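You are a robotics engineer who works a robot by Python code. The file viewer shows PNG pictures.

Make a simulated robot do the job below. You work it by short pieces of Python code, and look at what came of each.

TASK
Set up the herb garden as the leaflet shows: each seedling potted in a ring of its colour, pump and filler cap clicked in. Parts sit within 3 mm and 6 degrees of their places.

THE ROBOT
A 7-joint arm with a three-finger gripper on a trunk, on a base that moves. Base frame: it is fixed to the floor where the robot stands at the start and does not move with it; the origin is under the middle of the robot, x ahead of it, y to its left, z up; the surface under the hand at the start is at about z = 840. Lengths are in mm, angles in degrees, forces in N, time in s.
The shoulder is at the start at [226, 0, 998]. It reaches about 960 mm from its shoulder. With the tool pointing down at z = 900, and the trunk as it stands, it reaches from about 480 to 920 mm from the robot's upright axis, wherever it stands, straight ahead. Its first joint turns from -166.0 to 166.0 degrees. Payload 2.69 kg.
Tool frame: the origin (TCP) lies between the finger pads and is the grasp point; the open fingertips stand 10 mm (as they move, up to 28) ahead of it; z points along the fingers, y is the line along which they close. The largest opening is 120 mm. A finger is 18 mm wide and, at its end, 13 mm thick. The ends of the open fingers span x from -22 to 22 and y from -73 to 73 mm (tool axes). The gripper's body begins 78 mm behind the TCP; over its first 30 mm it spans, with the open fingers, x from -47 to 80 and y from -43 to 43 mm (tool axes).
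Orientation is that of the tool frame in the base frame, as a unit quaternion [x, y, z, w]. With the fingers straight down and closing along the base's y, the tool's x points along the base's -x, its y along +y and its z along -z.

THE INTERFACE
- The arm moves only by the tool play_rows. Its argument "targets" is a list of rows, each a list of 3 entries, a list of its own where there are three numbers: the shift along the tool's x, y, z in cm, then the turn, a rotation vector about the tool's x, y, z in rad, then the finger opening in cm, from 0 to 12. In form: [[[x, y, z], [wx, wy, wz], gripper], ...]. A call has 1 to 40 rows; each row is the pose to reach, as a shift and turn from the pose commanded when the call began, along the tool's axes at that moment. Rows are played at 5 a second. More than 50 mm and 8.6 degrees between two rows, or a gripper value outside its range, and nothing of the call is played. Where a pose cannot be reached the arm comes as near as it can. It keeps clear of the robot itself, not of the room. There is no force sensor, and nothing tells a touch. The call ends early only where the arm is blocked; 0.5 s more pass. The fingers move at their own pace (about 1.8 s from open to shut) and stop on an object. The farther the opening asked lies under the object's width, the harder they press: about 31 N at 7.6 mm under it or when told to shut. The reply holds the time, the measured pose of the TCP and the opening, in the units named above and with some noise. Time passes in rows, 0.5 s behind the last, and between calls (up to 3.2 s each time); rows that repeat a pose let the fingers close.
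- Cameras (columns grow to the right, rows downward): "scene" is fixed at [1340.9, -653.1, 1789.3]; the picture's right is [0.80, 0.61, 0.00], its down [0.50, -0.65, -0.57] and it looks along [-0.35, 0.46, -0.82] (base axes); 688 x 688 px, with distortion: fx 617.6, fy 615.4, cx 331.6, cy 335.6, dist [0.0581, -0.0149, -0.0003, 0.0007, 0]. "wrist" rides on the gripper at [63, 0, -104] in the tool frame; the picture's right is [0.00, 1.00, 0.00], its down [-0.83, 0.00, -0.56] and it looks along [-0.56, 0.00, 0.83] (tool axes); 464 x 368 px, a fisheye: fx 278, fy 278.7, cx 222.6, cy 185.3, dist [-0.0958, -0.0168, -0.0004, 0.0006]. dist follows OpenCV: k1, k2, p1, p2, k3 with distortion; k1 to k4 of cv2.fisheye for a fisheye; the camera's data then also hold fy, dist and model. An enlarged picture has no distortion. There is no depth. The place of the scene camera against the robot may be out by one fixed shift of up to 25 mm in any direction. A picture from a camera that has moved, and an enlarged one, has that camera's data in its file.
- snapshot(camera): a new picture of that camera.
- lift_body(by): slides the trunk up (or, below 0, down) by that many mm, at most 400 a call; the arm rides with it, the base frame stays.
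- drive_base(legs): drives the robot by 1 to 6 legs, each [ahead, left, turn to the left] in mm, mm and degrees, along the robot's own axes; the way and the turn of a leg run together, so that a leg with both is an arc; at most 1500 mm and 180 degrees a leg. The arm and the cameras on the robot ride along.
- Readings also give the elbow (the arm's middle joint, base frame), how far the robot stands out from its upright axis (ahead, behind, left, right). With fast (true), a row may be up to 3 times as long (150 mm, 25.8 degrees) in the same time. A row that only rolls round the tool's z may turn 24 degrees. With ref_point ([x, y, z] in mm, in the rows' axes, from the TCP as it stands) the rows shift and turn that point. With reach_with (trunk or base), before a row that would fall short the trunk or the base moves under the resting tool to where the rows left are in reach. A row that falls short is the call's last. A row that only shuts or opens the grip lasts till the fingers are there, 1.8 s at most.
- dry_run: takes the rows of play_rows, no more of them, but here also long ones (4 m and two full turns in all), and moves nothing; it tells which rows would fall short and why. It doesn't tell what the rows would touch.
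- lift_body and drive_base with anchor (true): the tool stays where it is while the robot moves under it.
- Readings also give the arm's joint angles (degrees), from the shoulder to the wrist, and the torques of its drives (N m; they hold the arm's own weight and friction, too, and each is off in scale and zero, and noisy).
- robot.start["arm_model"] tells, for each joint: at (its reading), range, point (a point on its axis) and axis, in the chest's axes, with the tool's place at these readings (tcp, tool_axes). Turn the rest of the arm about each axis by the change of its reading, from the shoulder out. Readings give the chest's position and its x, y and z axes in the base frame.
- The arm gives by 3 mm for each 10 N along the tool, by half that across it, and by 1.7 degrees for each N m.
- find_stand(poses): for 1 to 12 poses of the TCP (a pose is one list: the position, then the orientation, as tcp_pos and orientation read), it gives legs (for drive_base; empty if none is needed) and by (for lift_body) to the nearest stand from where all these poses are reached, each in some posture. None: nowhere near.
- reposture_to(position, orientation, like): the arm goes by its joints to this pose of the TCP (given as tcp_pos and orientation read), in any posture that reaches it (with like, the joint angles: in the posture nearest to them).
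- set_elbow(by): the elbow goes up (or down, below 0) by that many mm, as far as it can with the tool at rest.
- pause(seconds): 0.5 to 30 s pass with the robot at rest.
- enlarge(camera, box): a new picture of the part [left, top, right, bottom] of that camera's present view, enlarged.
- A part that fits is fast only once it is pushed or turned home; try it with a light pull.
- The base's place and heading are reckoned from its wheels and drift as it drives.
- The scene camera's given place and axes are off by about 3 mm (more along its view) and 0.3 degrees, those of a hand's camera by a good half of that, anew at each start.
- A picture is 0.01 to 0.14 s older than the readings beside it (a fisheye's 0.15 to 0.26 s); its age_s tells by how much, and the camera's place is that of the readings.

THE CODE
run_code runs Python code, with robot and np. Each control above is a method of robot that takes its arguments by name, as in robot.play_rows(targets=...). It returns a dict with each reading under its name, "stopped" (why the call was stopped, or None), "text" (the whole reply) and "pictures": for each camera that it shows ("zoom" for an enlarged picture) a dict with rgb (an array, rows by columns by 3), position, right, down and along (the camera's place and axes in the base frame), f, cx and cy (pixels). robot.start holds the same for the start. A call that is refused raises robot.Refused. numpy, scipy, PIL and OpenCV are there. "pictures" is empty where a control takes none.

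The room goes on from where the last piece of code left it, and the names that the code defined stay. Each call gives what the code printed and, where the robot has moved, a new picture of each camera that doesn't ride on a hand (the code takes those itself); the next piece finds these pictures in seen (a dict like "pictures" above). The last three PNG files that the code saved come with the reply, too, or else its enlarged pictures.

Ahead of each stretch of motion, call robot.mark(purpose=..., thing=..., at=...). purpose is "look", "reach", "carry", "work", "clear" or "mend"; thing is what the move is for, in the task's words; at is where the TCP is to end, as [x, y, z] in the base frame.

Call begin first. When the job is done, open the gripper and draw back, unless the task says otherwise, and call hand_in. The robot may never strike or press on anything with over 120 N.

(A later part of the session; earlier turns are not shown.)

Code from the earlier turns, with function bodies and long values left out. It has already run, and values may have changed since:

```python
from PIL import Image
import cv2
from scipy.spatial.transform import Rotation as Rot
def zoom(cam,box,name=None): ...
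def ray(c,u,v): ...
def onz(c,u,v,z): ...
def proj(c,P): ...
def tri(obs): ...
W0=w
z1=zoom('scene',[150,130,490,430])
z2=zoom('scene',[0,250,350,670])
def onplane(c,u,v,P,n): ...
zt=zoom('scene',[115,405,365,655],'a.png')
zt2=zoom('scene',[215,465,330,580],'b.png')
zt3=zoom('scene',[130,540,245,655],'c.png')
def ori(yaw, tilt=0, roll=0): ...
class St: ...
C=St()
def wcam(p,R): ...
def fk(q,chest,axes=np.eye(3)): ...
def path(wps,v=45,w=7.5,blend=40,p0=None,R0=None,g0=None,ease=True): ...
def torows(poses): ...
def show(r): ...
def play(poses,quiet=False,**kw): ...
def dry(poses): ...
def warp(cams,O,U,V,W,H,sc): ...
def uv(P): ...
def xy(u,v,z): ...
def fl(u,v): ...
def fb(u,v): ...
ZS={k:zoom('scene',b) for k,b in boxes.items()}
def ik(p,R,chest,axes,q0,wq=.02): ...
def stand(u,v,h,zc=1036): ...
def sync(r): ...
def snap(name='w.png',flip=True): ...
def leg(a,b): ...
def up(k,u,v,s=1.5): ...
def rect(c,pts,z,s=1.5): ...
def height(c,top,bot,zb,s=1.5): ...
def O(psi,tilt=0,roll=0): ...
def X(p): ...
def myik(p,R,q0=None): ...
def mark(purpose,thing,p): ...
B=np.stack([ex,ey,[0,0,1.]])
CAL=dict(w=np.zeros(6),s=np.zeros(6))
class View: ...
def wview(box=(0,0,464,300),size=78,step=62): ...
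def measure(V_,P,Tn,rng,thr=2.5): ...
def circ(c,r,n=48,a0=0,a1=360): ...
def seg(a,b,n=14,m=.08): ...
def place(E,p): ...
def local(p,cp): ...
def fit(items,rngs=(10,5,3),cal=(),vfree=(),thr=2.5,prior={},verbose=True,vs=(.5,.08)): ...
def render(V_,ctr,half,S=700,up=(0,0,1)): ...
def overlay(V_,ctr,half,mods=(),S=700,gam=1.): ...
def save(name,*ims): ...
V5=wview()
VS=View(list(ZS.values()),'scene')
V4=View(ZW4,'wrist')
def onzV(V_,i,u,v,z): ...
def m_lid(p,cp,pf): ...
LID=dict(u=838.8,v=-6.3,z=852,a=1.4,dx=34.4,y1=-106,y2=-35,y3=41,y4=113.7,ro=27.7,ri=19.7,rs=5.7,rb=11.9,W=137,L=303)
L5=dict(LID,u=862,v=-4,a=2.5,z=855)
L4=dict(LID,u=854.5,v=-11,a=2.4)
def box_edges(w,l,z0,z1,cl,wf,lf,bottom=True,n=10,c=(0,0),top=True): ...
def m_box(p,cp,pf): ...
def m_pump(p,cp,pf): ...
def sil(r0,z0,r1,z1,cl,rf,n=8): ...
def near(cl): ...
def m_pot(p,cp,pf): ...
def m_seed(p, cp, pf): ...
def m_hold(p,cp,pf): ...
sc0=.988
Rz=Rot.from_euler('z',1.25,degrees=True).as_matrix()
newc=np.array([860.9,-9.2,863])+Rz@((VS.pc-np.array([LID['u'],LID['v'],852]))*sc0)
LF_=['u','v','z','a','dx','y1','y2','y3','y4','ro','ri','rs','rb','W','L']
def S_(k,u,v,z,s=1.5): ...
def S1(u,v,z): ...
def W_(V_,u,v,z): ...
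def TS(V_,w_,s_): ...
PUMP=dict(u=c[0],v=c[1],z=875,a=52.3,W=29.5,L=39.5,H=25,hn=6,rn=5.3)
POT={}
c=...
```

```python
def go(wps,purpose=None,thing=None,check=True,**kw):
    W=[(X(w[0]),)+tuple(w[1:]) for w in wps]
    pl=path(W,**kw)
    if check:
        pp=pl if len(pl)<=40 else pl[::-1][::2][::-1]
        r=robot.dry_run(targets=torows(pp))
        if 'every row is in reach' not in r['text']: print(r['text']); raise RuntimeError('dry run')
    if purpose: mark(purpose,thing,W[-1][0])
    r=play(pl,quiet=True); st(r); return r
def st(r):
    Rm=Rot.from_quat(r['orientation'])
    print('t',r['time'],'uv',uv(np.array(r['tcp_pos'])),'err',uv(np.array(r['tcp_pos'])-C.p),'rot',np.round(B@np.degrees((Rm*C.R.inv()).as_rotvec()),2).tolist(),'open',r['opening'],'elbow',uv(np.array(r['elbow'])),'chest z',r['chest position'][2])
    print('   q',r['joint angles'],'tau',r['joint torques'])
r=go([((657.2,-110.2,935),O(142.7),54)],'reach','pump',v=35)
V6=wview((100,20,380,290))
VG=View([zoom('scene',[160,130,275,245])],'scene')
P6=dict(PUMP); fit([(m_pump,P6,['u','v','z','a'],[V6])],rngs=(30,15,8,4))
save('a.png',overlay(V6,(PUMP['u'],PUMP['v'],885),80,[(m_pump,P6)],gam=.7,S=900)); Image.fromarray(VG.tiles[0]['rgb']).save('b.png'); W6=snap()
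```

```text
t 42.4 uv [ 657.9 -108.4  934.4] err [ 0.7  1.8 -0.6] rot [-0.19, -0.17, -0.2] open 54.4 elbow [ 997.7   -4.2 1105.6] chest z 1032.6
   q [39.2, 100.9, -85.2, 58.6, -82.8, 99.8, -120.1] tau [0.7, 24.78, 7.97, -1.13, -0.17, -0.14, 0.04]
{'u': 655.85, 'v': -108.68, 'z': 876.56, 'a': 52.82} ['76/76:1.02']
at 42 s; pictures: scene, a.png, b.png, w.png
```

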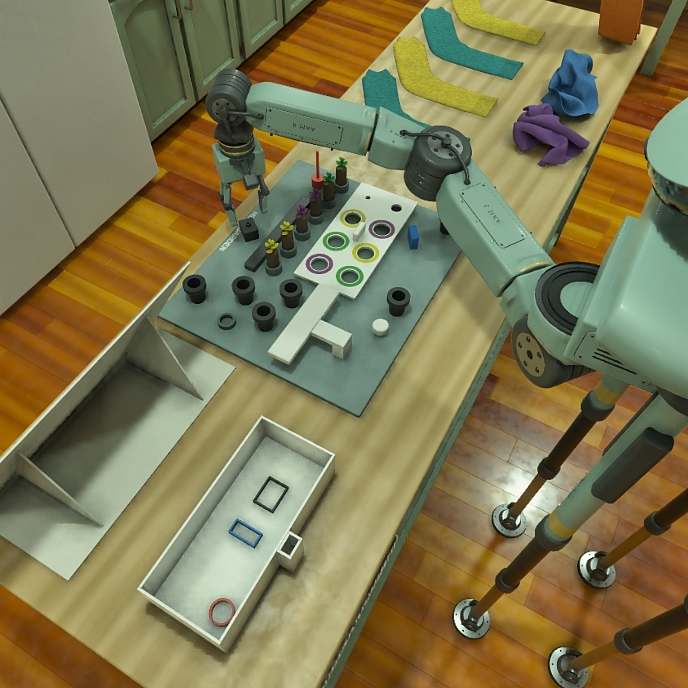

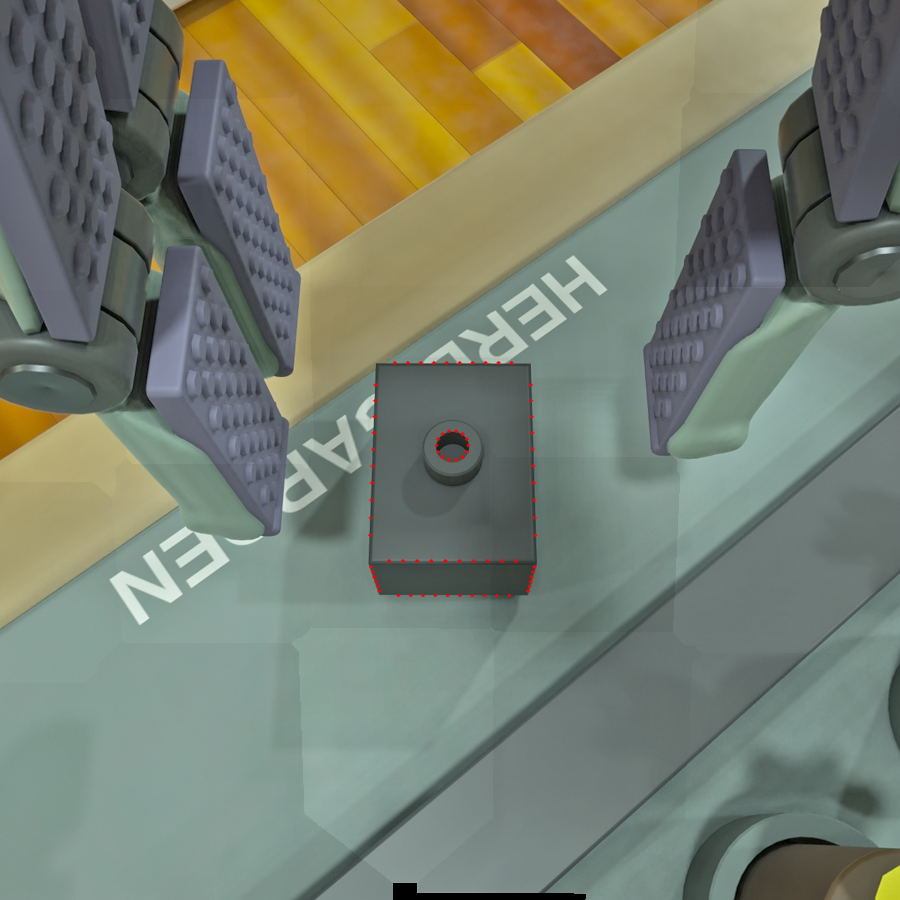

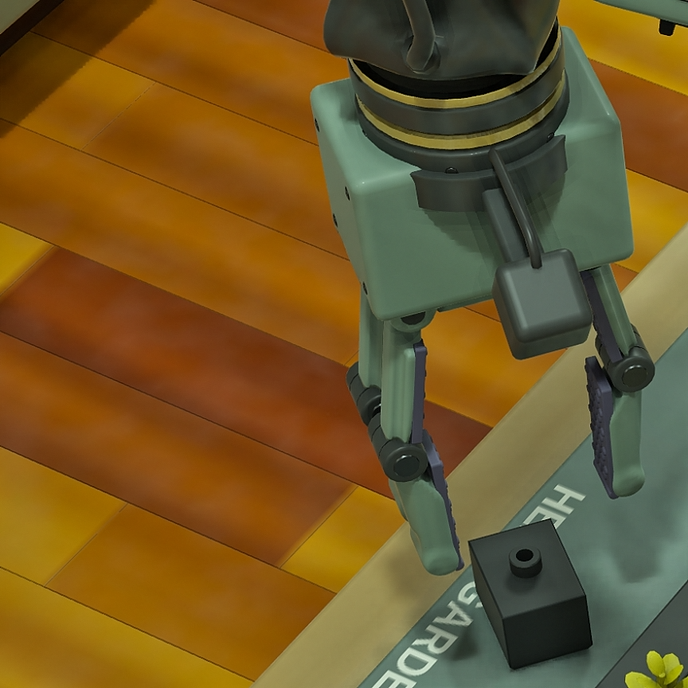

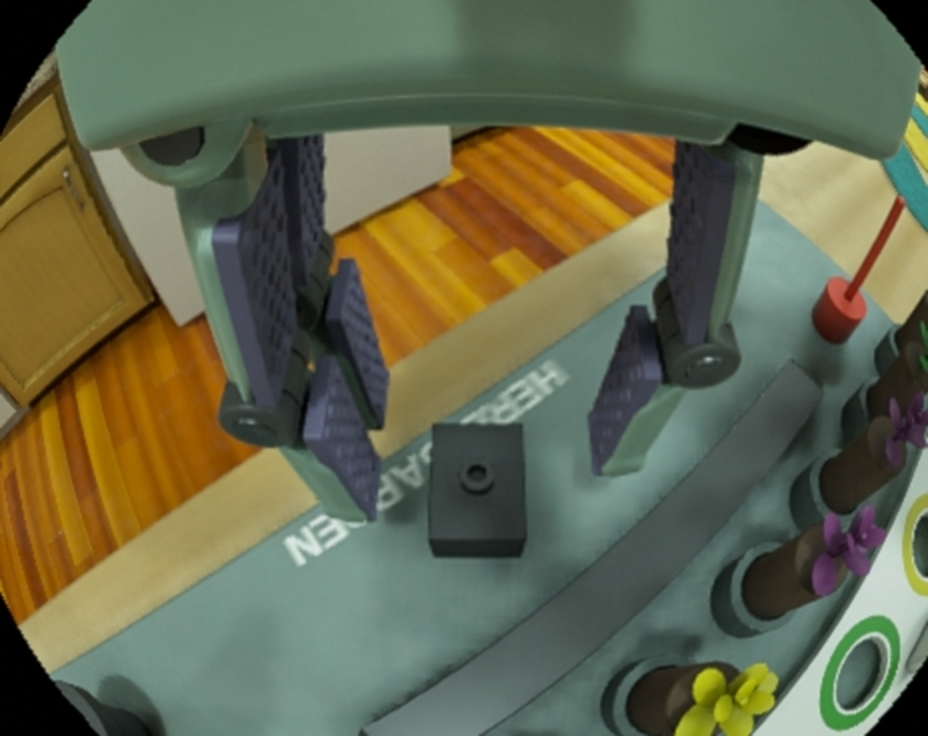

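```python
def toolpose(r): return uv(np.array(r['tcp_pos'])),B@Rot.from_quat(r['orientation']).as_matrix()
for V_ in (V5,V6):
    tp_,TR=toolpose(V_.read); print(TR.T@(V_.pc-tp_),np.round(TR.T@V_.Rc,4).tolist())
tp_,TR=toolpose(V6.read)
cT=render(V6,tp_+TR@np.array([0,0,20.]),45,1000); save('a.png',(255*(cT['rgb']/255.)**.7).astype(np.uint8))
def intool(c,u,v,axis,val):
    o,d=ray(c,u,v); o=TR.T@(o-tp_); d=TR.T@d; return o+d*(val-o[axis])/d[axis]
```

```text
[  63.3   -0.2 -103.7] [[0.0006, -0.8303, -0.5572], [1.0, -0.0004, 0.0017], [-0.0016, -0.5572, 0.8303]]
[  64.    -0.7 -104.7] [[0.0051, -0.8315, -0.5556], [1.0, 0.0046, 0.0023], [0.0006, -0.5556, 0.8315]]
at 42 s; pictures: a.png
```

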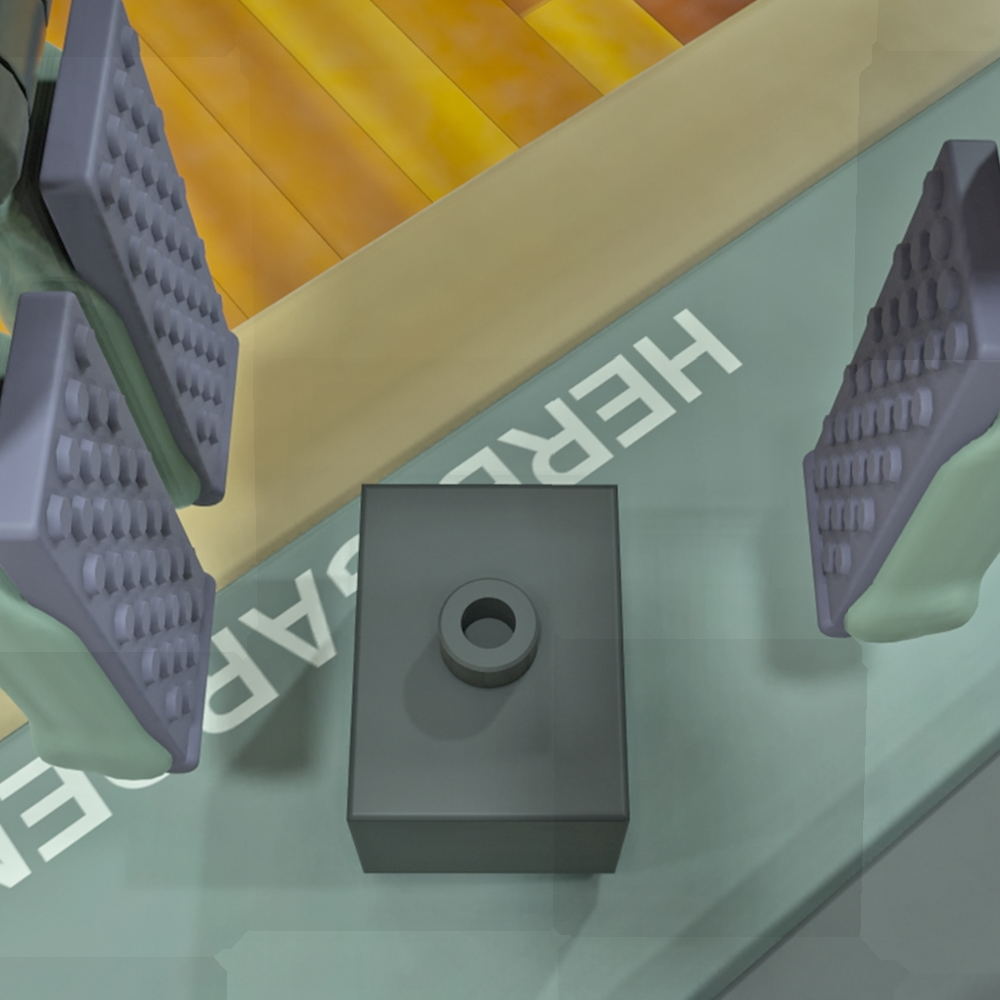

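```python
a_=np.radians(33.75); MR=np.array([[0,-np.cos(a_),-np.sin(a_)],[1,0,0],[0,-np.sin(a_),np.cos(a_)]]); MP=np.array([63,0,-104.])
def tool_from(V_):
    TR=V_.Rc@MR.T; return V_.pc-TR@MP,TR
tp_,TR=tool_from(V6); print(tp_, np.degrees(Rot.from_matrix(TR@V6.cmd[1].T).as_rotvec()).round(2).tolist(), tool_from(V5)[0],np.degrees(Rot.from_matrix(tool_from(V5)[1]@V5.cmd[1].T).as_rotvec()).round(2).tolist())
for n,(u,v),y in [('s far',(805,458),-27.2),('s near',(817,630),-27.2),('dn far',(215,583),27.2),('dn near',(199,766),27.2),('df far',(238,340),27.2),('df near',(223,498),27.2),('s base near',(992,145),-27.2),('dn base',(40,535),27.2)]:
    print(n,intool(cT,u,v,1,y))
for i in range(3):
    r=robot.snapshot(camera='wrist'); print({k:v for k,v in r.items() if k not in('pictures',)}, r['pictures']['wrist']['position'].tolist())
g=VG.cam(0)
for n,(u,v),(a,b) in [('s near',(817,630),(611,498)),('dn near',(199,766),(461,570))]:
    P,e=tri([(cT,u,v),(g,a,b)]); print(n,P,e,TR.T@(P-tp_))
```

```text
[ 658.9 -108.7  935.1] [-0.17, -0.19, 0.09] [ 759.9 -165.4 1015.4] [0.21, 0.06, 0.02]
s far [ -5.  -27.2  20. ]
s near [ 11.  -27.2  22.1]
dn far [ 3.3 27.2 29.3]
dn near [20.9 27.2 29.8]
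df far [-23.9  27.2  29.5]
df near [-5.7 27.2 29.4]
s base near [  5.6 -27.2 -35.6]
dn base [ 23.3  27.2 -22.1]
{'stopped': None, 'text': 'taken', 'taken': ''} [722.0, -50.2, 1039.4]
{'stopped': None, 'text': 'taken', 'taken': ''} [722.0, -50.2, 1039.4]
{'stopped': None, 'text': 'taken', 'taken': ''} [722.0, -50.2, 1039.4]
s near [683.  -91.5 907.3] [0.15, 0.15] [  8.6 -28.3  27.9]
dn near [ 658.5 -143.3  904.9] [0.57, 0.57] [20.4 27.8 30.3]
at 42 s; pictures: none, as the robot has not moved
```

```python
CAL['w'][0]=.9
def SC(t,u,v,z):
    p,R=VS.pose(); return onz(dict(t,position=p,right=R[:,0],down=R[:,1],along=R[:,2]),u,v,z)
VS=View(list(ZS.values())+[zt2,zt3],'scene')
def m_tank(p,cp,pf):
    E=[]
    for w_,l in ((p['W'],p['L']),(p['W']-2*p['t'],p['L']-2*p['t'])):
        w_/=2;l/=2; E+=[seg((-w_,-l,0),(-w_,l,0),30,.03),seg((w_,-l,0),(w_,-25,0),14,.05),seg((w_,25,0),(w_,l,0),14,.05),seg((-w_,-l,0),(w_,-l,0),14),seg((-w_,l,0),(w_,l,0),14)]
    return place(E,p)
def m_frame(p,cp,pf):
    E=[]
    for w_,l in ((p['W'],p['L']),(p['W']+2*p['t'],p['L']+2*p['t'])):
        w_/=2;l/=2; E+=[seg((-w_,-l,0),(-w_,l,0),10,.12),seg((w_,-l,0),(w_,l,0),10,.12),seg((-w_,-l,0),(w_,-l,0),10,.12),seg((-w_,l,0),(w_,l,0),10,.12)]
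    return place(E,p)
def m_ring(p,cp,pf): return place([circ((0,0,0),p['ro'],36),circ((0,0,0),p['ri'],30)],p)
Q=np.array([SC(zt,*q,912) for q in [(402,33),(606,143),(291,657),(64,506)]]); print(Q); c=Q.mean(0)
TANK=dict(u=c[0],v=c[1],z=912,a=.8,W=135.6,L=299.8,t=4)
fit([(m_tank,TANK,['u','v','a','z','t'],[VS])],rngs=(10,5,3),thr=1.5)
c=np.mean([SC(zt2,*q,856) for q in [(329,79),(432,139),(346,272),(241,209)]],0); FP=dict(u=c[0],v=c[1],z=856,a=.7,W=32,L=42,t=3)
c=np.mean([SC(zt2,*q,858) for q in [(136,333),(274,417),(234,476),(97,391)]],0); FF=dict(u=c[0],v=c[1],z=858,a=.7,W=42,L=17.5,t=3)
c=SC(zt3,548,431,858); FR=dict(u=c[0],v=c[1],z=858,ro=20,ri=16)
fit([(m_frame,FP,['u','v','W','L','t'],[VS]),(m_frame,FF,['u','v','W','L','t'],[VS]),(m_ring,FR,['u','v','ro','ri'],[VS])],rngs=(5,3),thr=1.5)
save('a.png',overlay(VS,(TANK['u'],TANK['v'],890),175,[(m_tank,TANK),(m_frame,FP),(m_frame,FF),(m_ring,FR)],S=1100))
print('leaflet corner',SC(z2,347,19,1112),'plate',SC(z2,421,195,846),'mat',S1(424,619,850))
```

```text
[[ 944.2 -472.9  912. ]
 [1079.5 -471.1  912. ]
 [1084.9 -767.7  912. ]
 [ 949.7 -770.7  912. ]]
{'u': 1013.02, 'v': -619.45, 'a': 1.15, 'z': 908.47, 't': 3.67} ['167/172:0.17']
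{'u': 1014.27, 'v': -555.72, 'W': 33.91, 'L': 41.56, 't': 2.43} ['80/80:0.28']
{'u': 1014.53, 'v': -625.41, 'W': 41.24, 'L': 17.41, 't': 2.64} ['80/80:0.20']
{'u': 1050.36, 'v': -730.98, 'ro': 20.05, 'ri': 17.67} ['42/66:0.64']
leaflet corner [ 785.5 -394.6 1112. ] plate [ 823.1 -392.2  846. ] mat [1063.5 -363.1  850. ]
at 42 s; pictures: a.png
```

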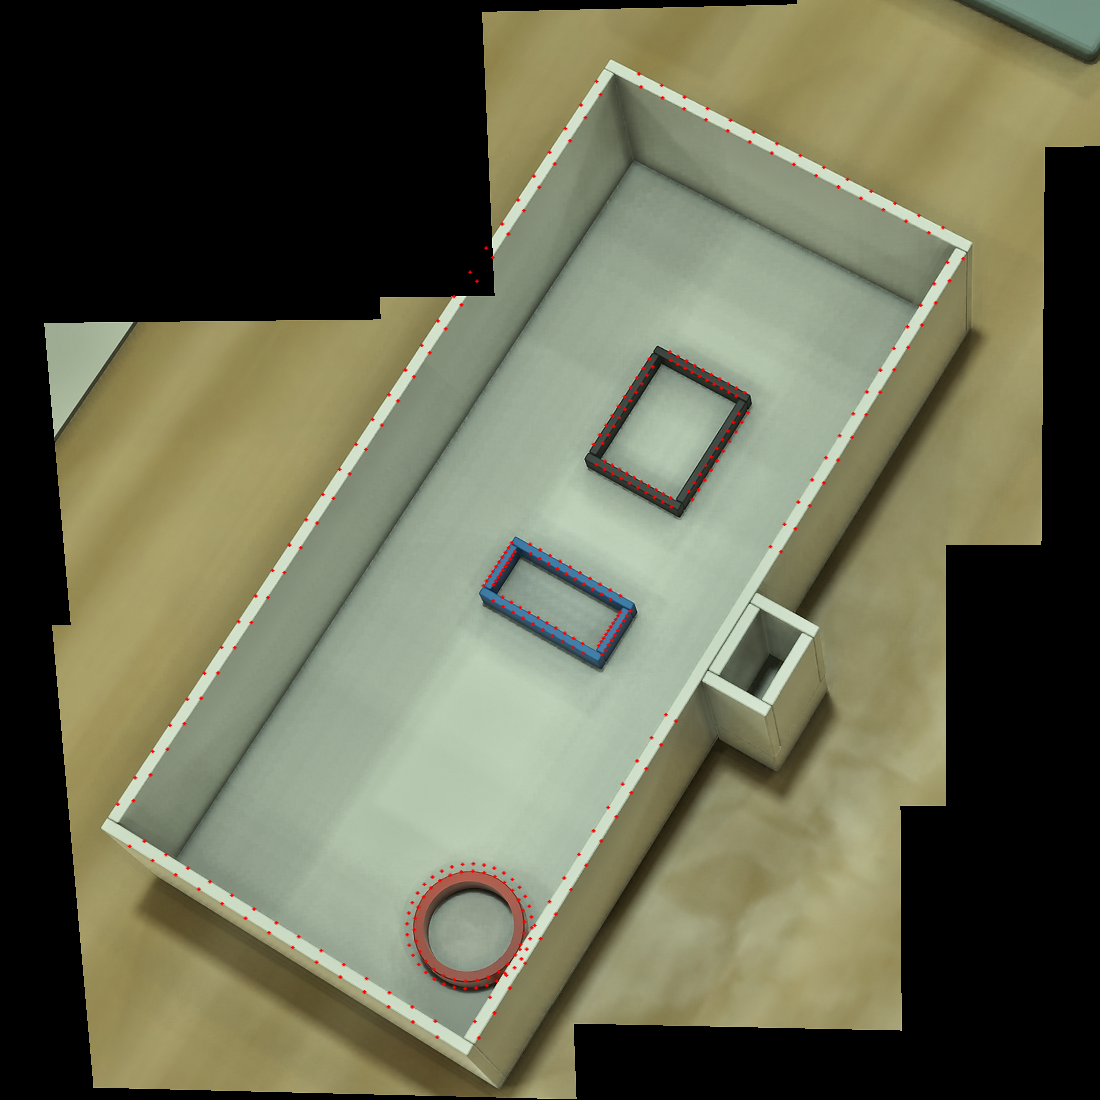

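```python
def grip(g,n=1):
    r=play([(C.p.copy(),C.R,g)]*n,quiet=True); st(r); return r
def godown(p,R,g0,g1,purpose,thing,v=22,pre=[]):
    pl=path([(X(w[0]),)+tuple(w[1:]) for w in pre]+[(X(p),R,g0,v)])
    r=robot.dry_run(targets=torows(pl))
    if 'every row is in reach' not in r['text']: print(r['text']); raise RuntimeError('dry run')
    mark(purpose,thing,X(p)); r=play(pl+[(X(p),R,g1)],quiet=True); st(r); return r
r=godown((655.3,-110.6,889),O(142.8),50,20,'reach','pump')
assert 25<r['opening']<32
r=go([((657,-111,1000),O(142.8),20,30),((930,-250,1005),O(120),20),((1012,-554,1000),O(91.1),20),((1012.5,-554.5,935),O(91.1),20,25)],'carry','pump',blend=70)
V7=wview((70,0,400,290))
save('a.png',overlay(V7,(1013,-560,870),110,[(m_tank,TANK),(m_frame,FP),(m_frame,FF)],gam=.8,S=1000)); snap()
```

```text
t 44.5 uv [ 655.6 -111.3  889.3] err [ 0.3 -0.7  0.3] rot [-0.04, -0.11, -0.27] open 30.1 elbow [ 997.6   -4.2 1081.7] chest z 1032.6
   q [39.7, 97.6, -87.2, 60.5, -84.7, 96.3, -119.3] tau [0.45, 24.38, 8.18, -0.94, -0.06, 0.04, -0.01]
t 49.2 uv [1011.  -555.8  935.3] err [-1.5 -1.3  0.3] rot [-0.09, -0.24, 0.28] open 30.1 elbow [ 954.7 -197.1 1145.4] chest z 1032.7
   q [6.7, 107.3, -82.2, 107.0, -71.0, 92.0, 12.5] tau [0.62, 16.23, 9.55, -2.93, -0.2, -0.14, -0.05]
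at 49 s; pictures: scene, a.png, w.png
```

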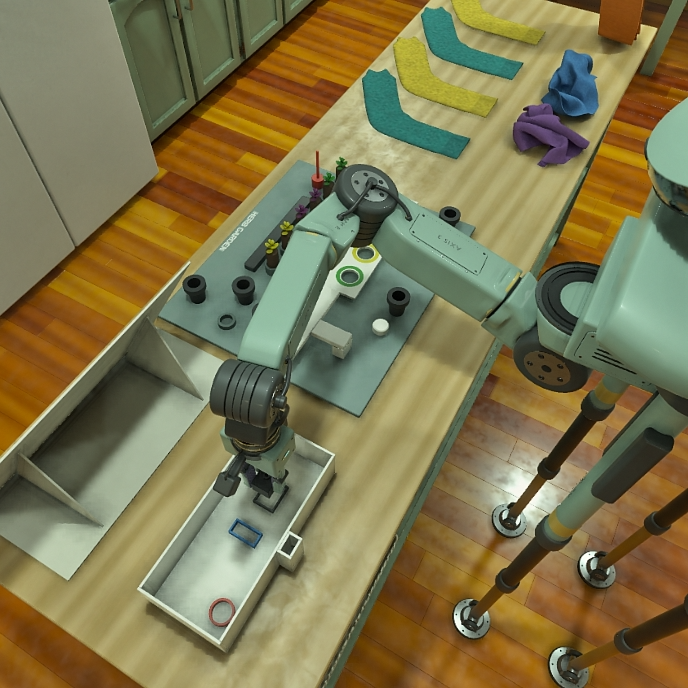

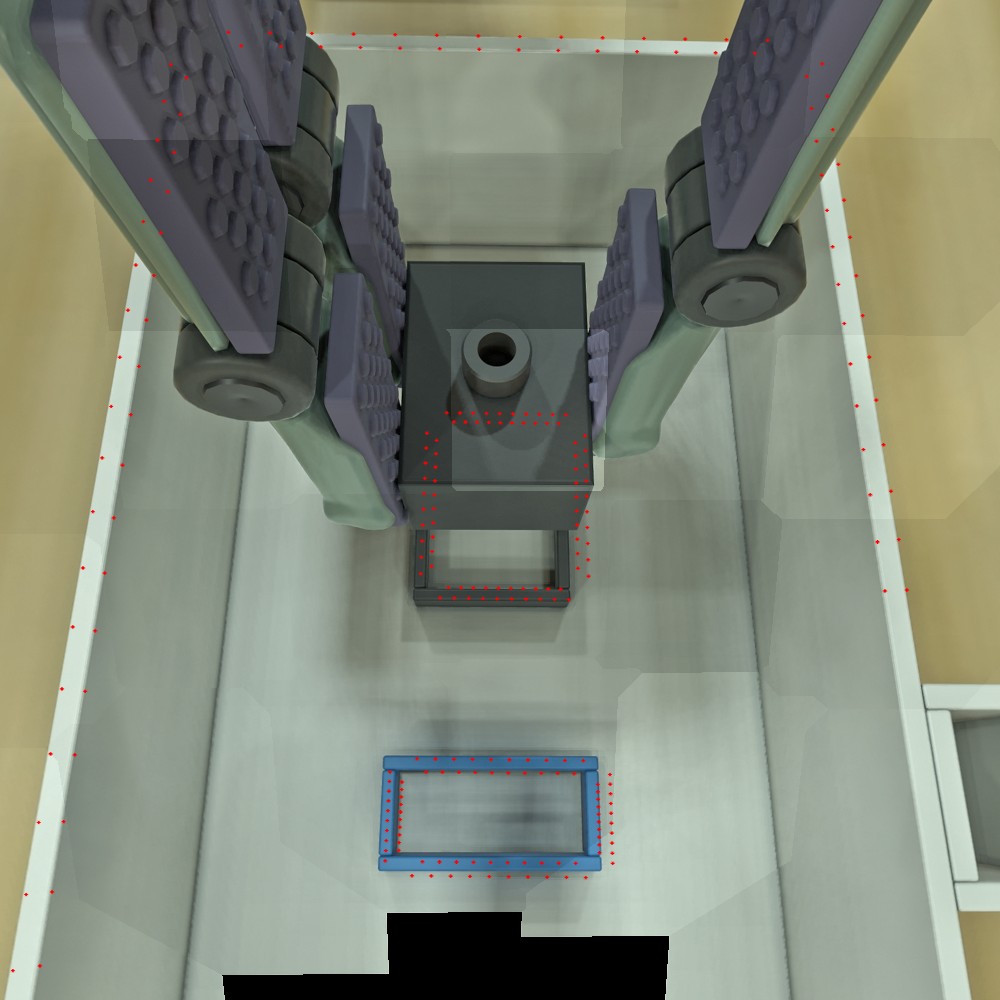

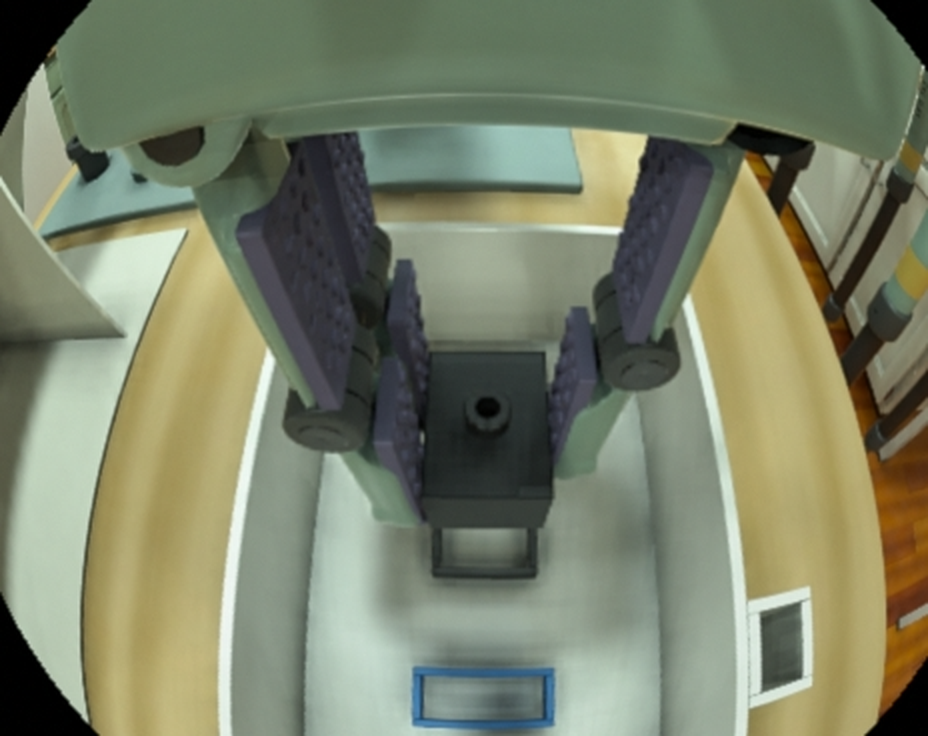

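```python
def m_frame(p,cp,pf):
    E=[];cl=local(pf,cp);S=[(-1,-1),(1,-1),(1,1),(-1,1)]
    for inner in (1,0):
        w_,l=(p['W'],p['L']) if inner else (p['W']+2*p['t'],p['L']+2*p['t']); wf,lf=(pf['W'],pf['L']) if inner else (pf['W']+2*pf['t'],pf['L']+2*pf['t'])
        out=[-cl[1]-lf/2,cl[0]-wf/2,cl[1]-lf/2,-cl[0]-wf/2]
        for i in range(4):
            a=np.array([S[i][0]*w_/2,S[i][1]*l/2]);b=np.array([S[(i+1)%4][0]*w_/2,S[(i+1)%4][1]*l/2])
            vis=(out[i]<0) if inner else (out[i]>0)
            wid=abs(out[i])/cl[2]
            if not vis or wid>.2: E.append(seg([*a,0],[*b,0],10,.12))
            if vis: E.append(seg([*a,-p['H']],[*b,-p['H']],10,.2))
    return place(E,p)
T7=dict(TANK); fit([(m_tank,T7,['u','v','a','z'],[V7])],rngs=(20,10,5,3),thr=1.5)
fit([(m_lid,LID,LF_,[VS,V4,V5]),(m_tank,TANK,['u','v','z','a','W','L','t'],[VS,V7])]+[(m_pot,POT[k],['u','v','z','ro','ri'],[VS,V5]) for k in ('P1','P2')],rngs=(10,6,3),cal=('s',),vfree=(V4,V5,V7),vs=(.7,.12))
FF.update(u=1011.8,v=-624.6,z=853,H=7,a=TANK['a'],W=41,L=17.4,t=3); FP.update(u=1010.8,v=-554.5,z=852,H=5,a=TANK['a'],W=31.5,L=41.5,t=3)
fit([(m_frame,FF,['u','v','z','W','L','t','H'],[V7,VS])],rngs=(8,4,3),thr=1.5)
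def mask_poly(V_,pts3):
    q=cv2.convexHull((V_.norm(np.array(pts3))*1000).astype(np.float32))
    return lambda n: np.array([cv2.pointPolygonTest(q,(float(a*1000),float(b*1000)),True)<-4 for a,b in n])
def boxpts(p,m=0): return place([(np.array([[a*(p['W']/2+m),b*(p['L']/2+m),c] for a in(-1,1) for b in (-1,1) for c in (0,-p['H'])]),np.zeros((8,3)))],p)[0]
tp_,TR=tool_from(V7); print('tool',tp_,np.degrees(Rot.from_matrix(TR@V7.cmd[1].T).as_rotvec()).round(2).tolist())
PH=dict(PUMP,u=tp_[0],v=tp_[1],z=tp_[2]-12,a=1.1,rx=0,ry=0)
fit([(m_pump,PH,['u','v','z','a'],[V7])],rngs=(30,15,8,4),thr=1.5)
V7.mask=mask_poly(V7,boxpts(PH,2)); fit([(m_frame,FP,['u','v','z','W','L','t','H'],[V7,VS])],rngs=(6,4,3),thr=1.5); V7.mask=None
save('a.png',overlay(V7,(1011,-572,860),65,[(m_pump,PH),(m_frame,FP),(m_frame,FF)],gam=.7,S=900),overlay(VS,(1011,-590,855),65,[(m_frame,FP),(m_frame,FF)],gam=.7,S=900))
```

```text
{'u': 1012.49, 'v': -619.4, 'a': 1.05, 'z': 908.29} ['75/172:0.93']
{'u': 860.5, 'v': -9.09, 'z': 864.51, 'a': 2.64, 'dx': 33.96, 'y1': -104.74, 'y2': -34.72, 'y3': 40.29, 'y4': 112.01, 'ro': 27.32, 'ri': 19.49, 'rs': 5.57, 'rb': 11.66, 'W': 135.55, 'L': 299.45} ['441/444:0.16', '440/444:0.27', '408/444:0.17']
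{'u': 1012.52, 'v': -619.69, 'z': 908.16, 'a': 1.14, 'W': 136.0, 'L': 300.28, 't': 3.81} ['167/172:0.21', '72/172:0.49']
{'u': 670.09, 'v': -301.29, 'z': 896.31, 'ro': 21.4, 'ri': 12.41} ['58/60:0.33', '59/60:0.31']
{'u': 751.06, 'v': -256.7, 'z': 896.28, 'ro': 21.31, 'ri': 12.41} ['60/60:0.26', '60/60:0.23']
cal s [33.23, 16.94, 2.3, -0.06, -0.07, 1.26]
view [0.17, 0.06, -0.1, -0.02, -0.01, 0.03]
view [-0.3, 0.06, 0.16, -0.06, -0.17, -0.23]
view [0.12, -0.11, -0.08, 0.0, -0.02, -0.01]
{'u': 1012.55, 'v': -624.83, 'z': 852.58, 'W': 41.32, 'L': 17.4, 't': 2.86, 'H': 10.21} ['80/80:0.25', '104/110:0.26']
tool [1011.2 -554.9  935.3] [-0.03, -0.08, 0.5]
{'u': 1011.34, 'v': -555.81, 'z': 923.02, 'a': 1.4} ['65/76:0.39']
{'u': 1011.2, 'v': -554.66, 'z': 850.68, 'W': 31.69, 'L': 41.85, 't': 2.57, 'H': 8.72} ['38/100:0.32', '120/120:0.19']
at 49 s; pictures: a.png
```

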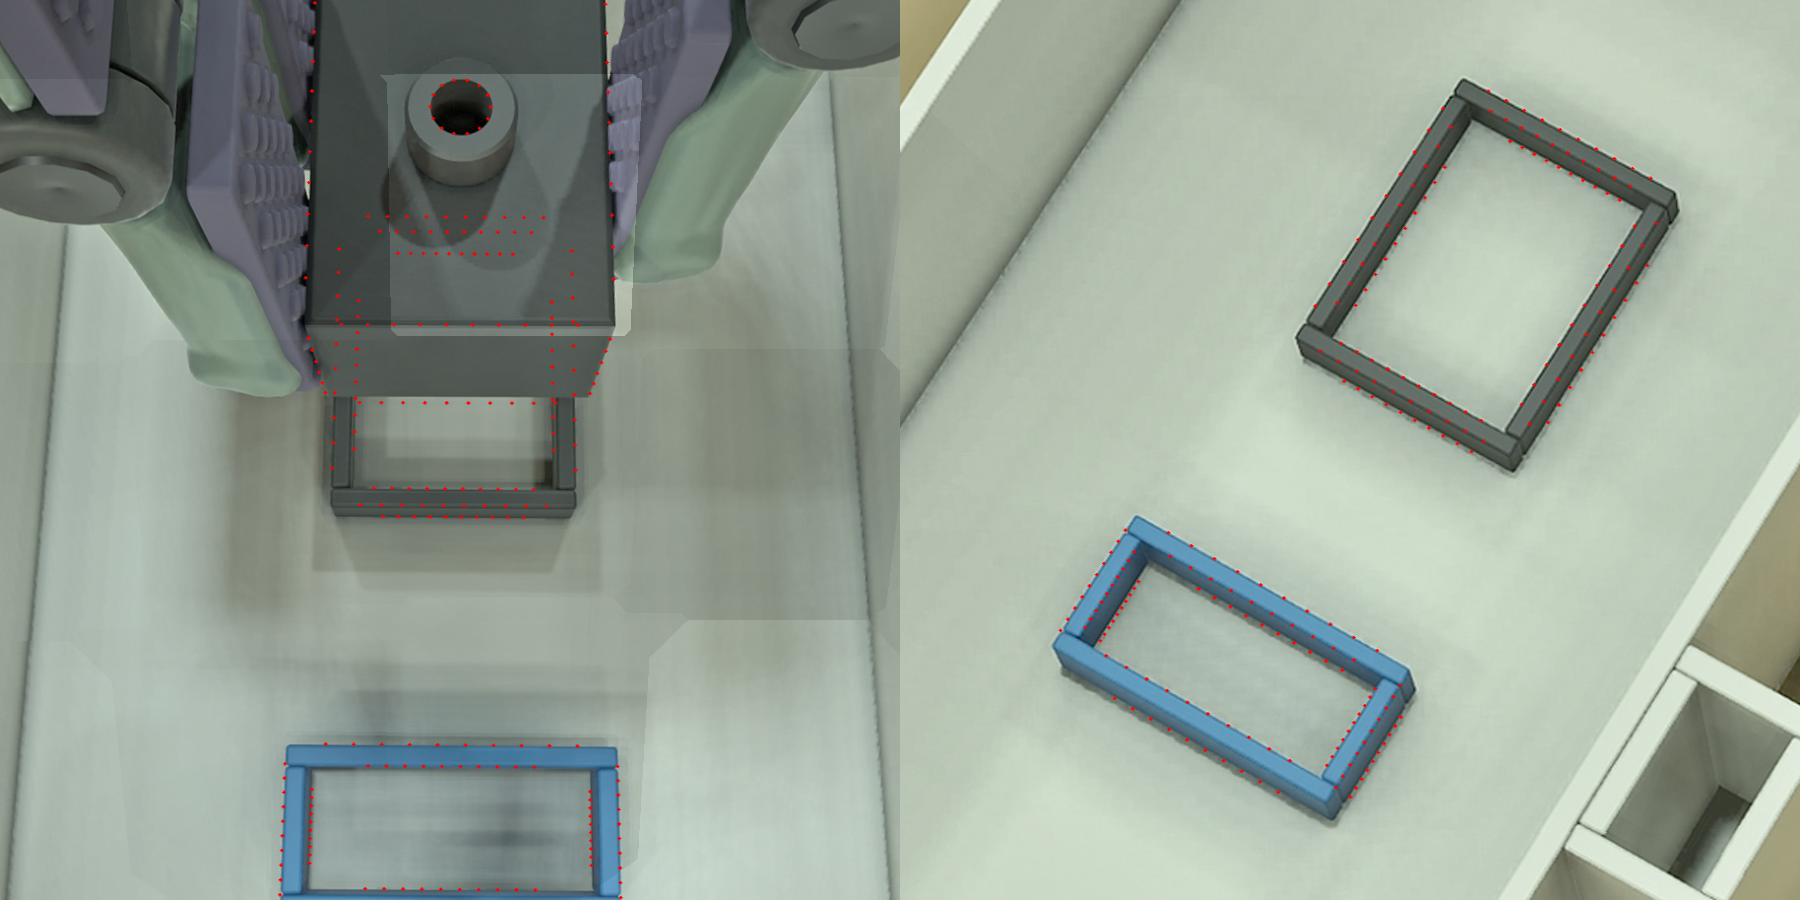

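```python
def now():
    w=robot.snapshot(camera='wrist')['pictures']['wrist']; V_=View([w],'wrist'); p,R=tool_from(V_)
    print('cam-tcp',p.round(2).tolist(),'cmd',uv(C.p).round(2).tolist(),'rot',np.degrees(Rot.from_matrix(R@(B@C.R.as_matrix()).T).as_rotvec()).round(2).tolist()); return p,R
def held(p,V0,V1):
    p0,R0=tool_from(V0) if isinstance(V0,View) else V0; p1,R1=tool_from(V1) if isinstance(V1,View) else V1
    D=R1@R0.T; o=p1+D@(np.array([p['u'],p['v'],p['z']])-p0)
    e=Rot.from_matrix(D@Rot.from_euler('xyz',[p.get('rx',0),p.get('ry',0),p.get('a',0)],degrees=True).as_matrix()).as_euler('xyz',degrees=True)
    return dict(p,u=o[0],v=o[1],z=o[2],rx=e[0],ry=e[1],a=e[2])
def pp(p,ks=('u','v','z','a','rx','ry')): print({k:round(float(p[k]),2) for k in ks if k in p})
r=go([((1012.4,-553.4,893.5),O(90.85),20)],'carry','pump',v=18)
V8=wview((150,50,290,190)); now(); PH8=held(PH,V7,V8); pp(PH8)
F8=dict(FP); T8=dict(FF)
save('a.png',overlay(V8,(1011,-570,855),35,[(m_pump,PH8),(m_frame,FP)],gam=.7,S=900))
```

```text
t 50.4 uv [1012.9 -555.3  894. ] err [ 0.5 -1.9  0.5] rot [-0.1, -0.24, 0.21] open 30.1 elbow [ 952.3 -196.2 1127.1] chest z 1032.7
   q [6.9, 104.7, -86.1, 109.5, -74.7, 88.6, 14.0] tau [0.57, 16.7, 9.87, -2.47, -0.21, -0.14, 0.04]
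cam-tcp [1012.18, -553.75, 892.68] cmd [1012.4, -553.4, 893.5] rot [-0.02, -0.19, 0.3]
{'u': 1012.31, 'v': -554.61, 'z': 880.43, 'a': 0.95, 'rx': 0.0, 'ry': -0.11}
at 50 s; pictures: scene, a.png
```

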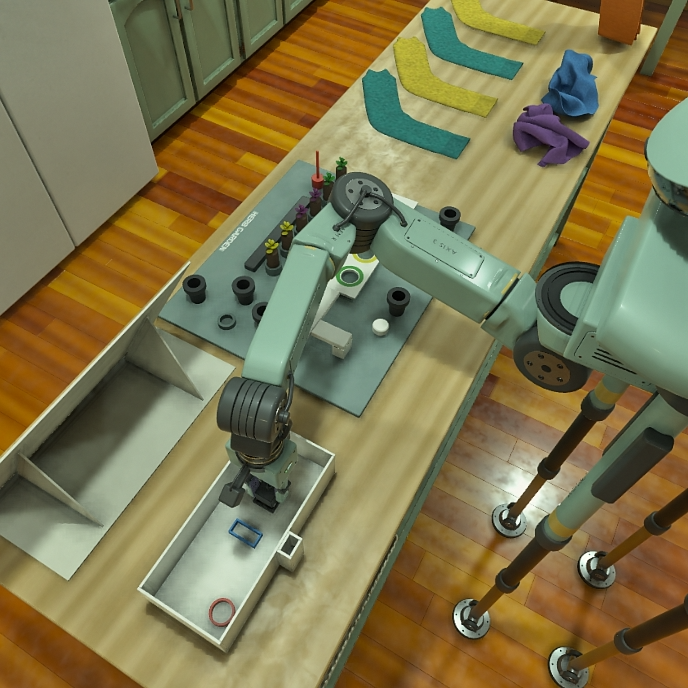

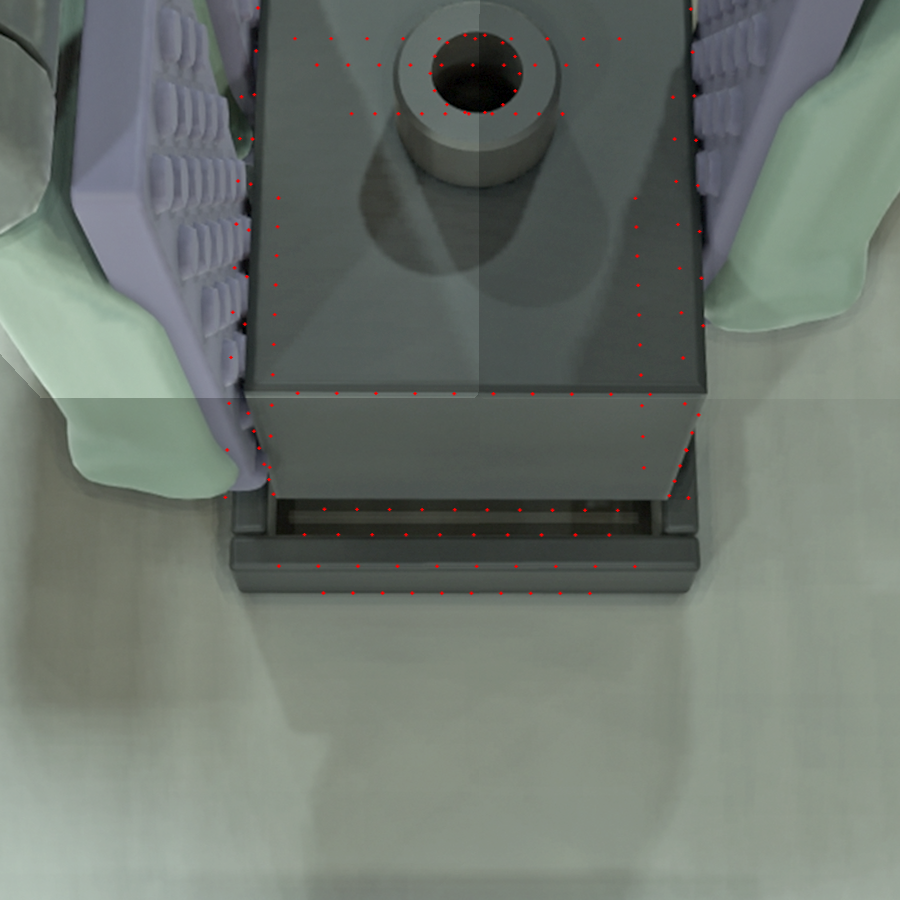

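```python
r=go([((1011.6,-553.4,887),O(90.95),20,4),((1011.6,-553.4,876),O(90.95),20,4)],'work','pump',blend=0)
V9=wview((150,50,290,190)); now(); PH9=held(PH,V7,V9); pp(PH9)
fit([(m_pump,PH9,['u','v','z','a'],[V9])],rngs=(15,8,4),thr=1.5)
save('a.png',overlay(V9,(1011,-570,855),35,[(m_pump,PH9),(m_frame,FP)],gam=.7,S=900))
```

```text
code5:38: RuntimeWarning: invalid value encountered in divide
  m=(u>=a0)&(u<=a1); t=np.where(u[m]<i,.5*(u[m]-a0)/(i-a0),.5+.5*(u[m]-i)/(a1-i))[:,None]
Traceback (most recent call last):
  File "code33", line 2, in <module>
    r=go([((1011.6,-553.4,887),O(90.95),20,4),((1011.6,-553.4,876),O(90.95),20,4)],'work','pump',blend=0)
  File "code26", line 4, in go
    pl=path(W,**kw)
  File "code5", line 46, in path
    N=max(1,int(np.ceil(tot))); st=np.ones(N)
            ~~~^^^^^^^^^^^^^^
ValueError: cannot convert float NaN to integer
at 50 s; pictures: none, as the robot has not moved
```

```python
r=go([((1011.6,-553.4,887),O(90.95),20,4),((1011.6,-553.4,876),O(90.95),20,4)],'work','pump',blend=1)
V9=wview((150,50,290,190)); now(); PH9=held(PH,V7,V9); pp(PH9)
fit([(m_pump,PH9,['u','v','z','a'],[V9])],rngs=(15,8,4),thr=1.5)
save('a.png',overlay(V9,(1011,-570,855),35,[(m_pump,PH9),(m_frame,FP)],gam=.7,S=900))
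```

```text
t 51.8 uv [1009.9 -555.2  883.5] err [-1.7 -1.8  7.5] rot [-0.33, -0.14, -0.05] open 30.1 elbow [ 950.2 -195.3 1126.1] chest z 1033.1
   q [6.8, 103.9, -87.1, 109.8, -75.9, 87.7, 14.1] tau [0.93, 11.46, 3.1, 0.01, 0.23, 0.3, 0.05]
cam-tcp [1011.54, -555.55, 884.17] cmd [1011.6, -553.4, 876.0] rot [-0.3, -0.01, 0.33]
{'u': 1011.63, 'v': -556.46, 'z': 871.93, 'a': 1.08, 'rx': -0.27, 'ry': 0.08}
{'u': 1011.67, 'v': -556.39, 'z': 872.01, 'a': 1.01} ['56/76:0.46']
at 52 s; pictures: scene, a.png
```

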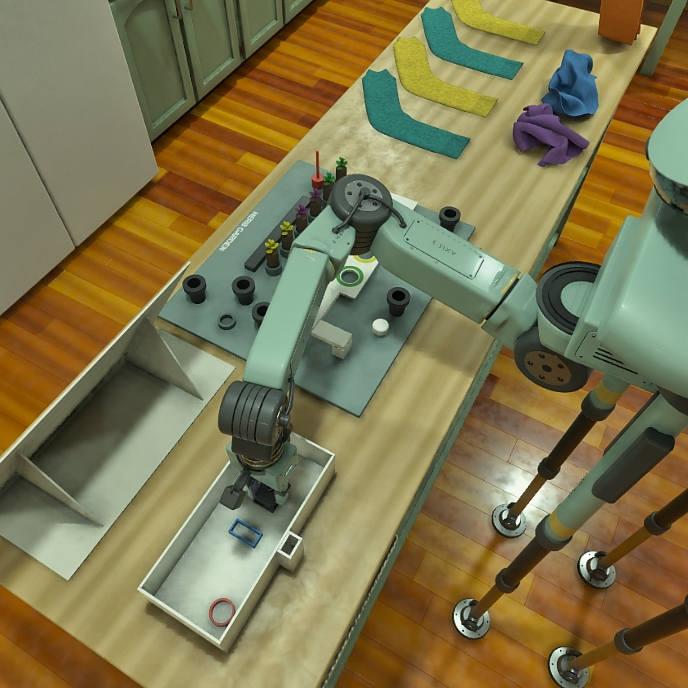

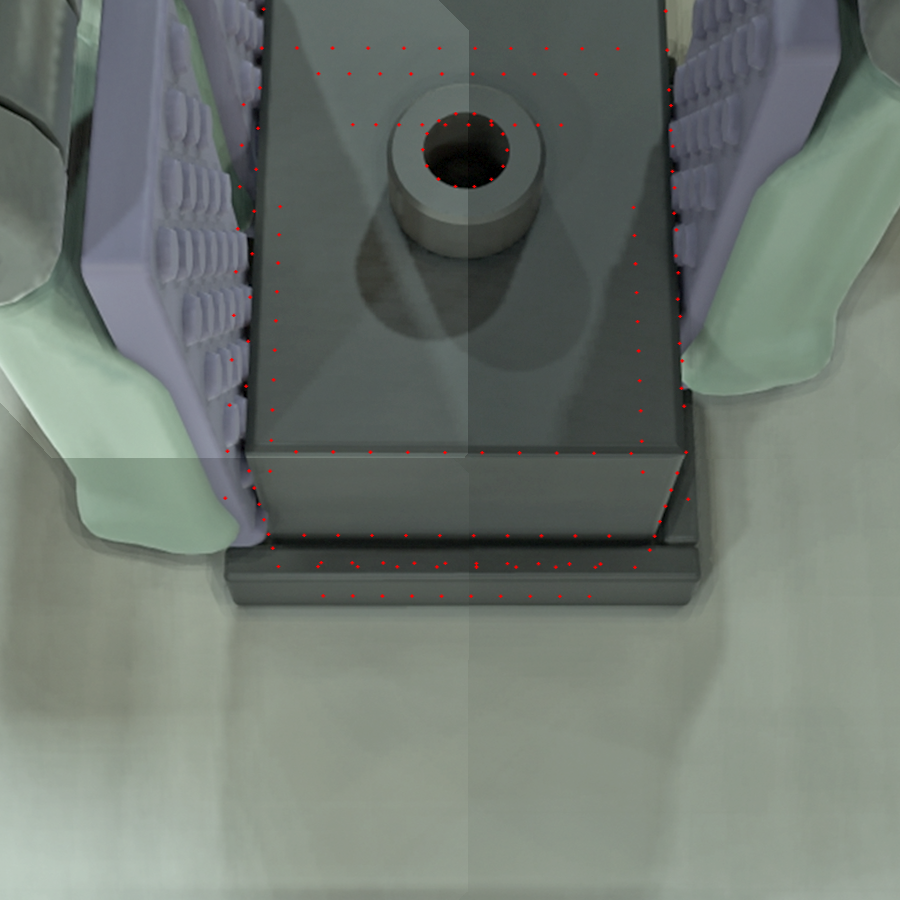

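```python
r=go([((1011.6,-554.2,887.2),O(90.95),20,6)],'work','pump',blend=1)
V10=wview((150,50,290,190)); now(); PH10=held(PH,V7,V10); pp(PH10)
fit([(m_pump,PH10,['u','v','z','a'],[V10])],rngs=(15,8,4),thr=1.5)
save('a.png',overlay(V10,(1011,-570,855),35,[(m_pump,PH10),(m_frame,FP)],gam=.7,S=900))
```

```text
t 52.7 uv [1012.3 -553.3  887.4] err [0.7 0.9 0.2] rot [-0.33, -0.14, 0.11] open 30.1 elbow [ 953.3 -199.2 1127. ] chest z 1032.6
   q [7.1, 104.3, -86.6, 109.9, -75.3, 87.9, 14.0] tau [1.22, 16.71, 9.22, -2.51, 0.11, 0.7, 0.05]
cam-tcp [1011.61, -554.46, 886.46] cmd [1011.6, -554.2, 887.2] rot [-0.4, -0.27, 0.3]
{'u': 1011.75, 'v': -555.4, 'z': 874.22, 'a': 1.05, 'rx': -0.38, 'ry': -0.18}
{'u': 1011.81, 'v': -555.29, 'z': 874.23, 'a': 1.01} ['66/76:0.47']
at 53 s; pictures: scene, a.png
```

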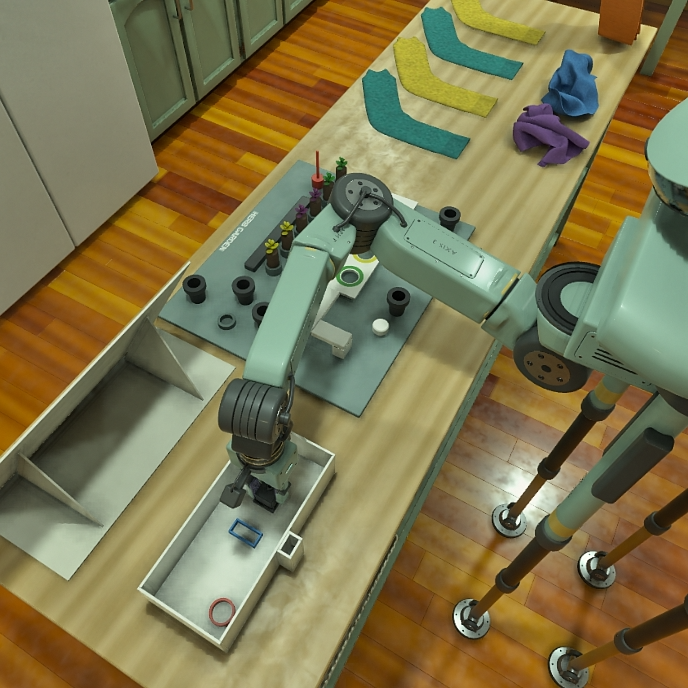

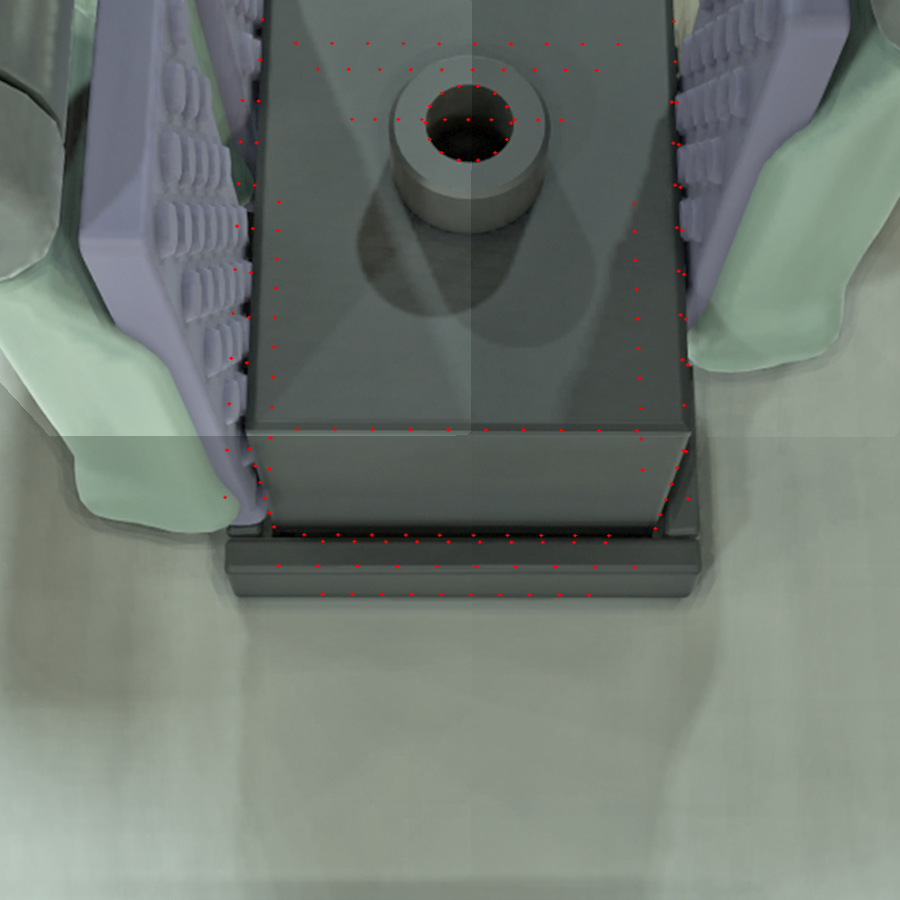

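```python
def m_floor(p,cp,pf):
    cl=local(pf,cp); w_=(TANK['W']-2*TANK['t'])/2; l=(TANK['L']-2*TANK['t'])/2; E=[seg((-w_,-20,0),(-w_,50,0),30)]
    if cl[0]<w_: E+=[seg((w_,-20,0),(w_,50,0),30)]
    else: E+=[seg((-w_,l,0),(w_,l,0),30)]
    return place(E,p)
for V_ in (V7,VS):
    FL=dict(u=TANK['u'],v=TANK['v'],a=TANK['a'],z=845); fit([(m_floor,FL,['z'],[V_])],rngs=(12,6,3),thr=.8)
# mat height from the print, by matching flattened pictures
def ortho(V_,u0,v0,z,W_,H_,sc=6): return warp(V_.cams(),np.array([u0,v0,z]),np.array([1.,0,0]),np.array([0,-1.,0]),W_,H_,sc)
def ncc(a,b):
    a=a.astype(np.float32).mean(2);b=b.astype(np.float32).mean(2); a=a-cv2.GaussianBlur(a,(0,0),8);b=b-cv2.GaussianBlur(b,(0,0),8)
    (dx,dy),resp=cv2.phaseCorrelate(a,b,cv2.createHanningWindow(a.shape[::-1],cv2.CV_32F)); return round(dx/6,2),round(-dy/6,2),round(resp,2)
for z in (846,849,852): print(z,ncc(ortho(VS,610,-135,z,35,50),ortho(V5,610,-135,z,35,50)),ncc(ortho(V5,610,-135,z,35,50),ortho(V6,610,-135,z,35,50)))
save('a.png',overlay(V4,(657,-110,865),35,gam=.55,S=600),overlay(VS,(657,-110,865),35,gam=.55,S=600),overlay(V5,(657,-110,865),35,gam=.55,S=600))
save('b.png',overlay(V9,(1011,-575,851),20,gam=.5,S=800),overlay(V10,(1011,-575,851),20,gam=.5,S=800))
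save('c.png',overlay(V8,(1011,-575,851),22,gam=.45,S=800),overlay(VS,(1011,-555,851),35,gam=.6,S=800))
```

```text
{'z': 841.1} ['59/60:1.34']
{'z': 842.31} ['60/60:0.10']
846 (0.31, -2.65, 0.91) (0.24, -0.53, 0.6)
849 (0.23, -0.91, 0.83) (-0.53, 0.17, 0.59)
852 (0.17, 0.51, 0.98) (-1.3, 0.88, 0.61)
at 53 s; pictures: a.png, b.png, c.png
```

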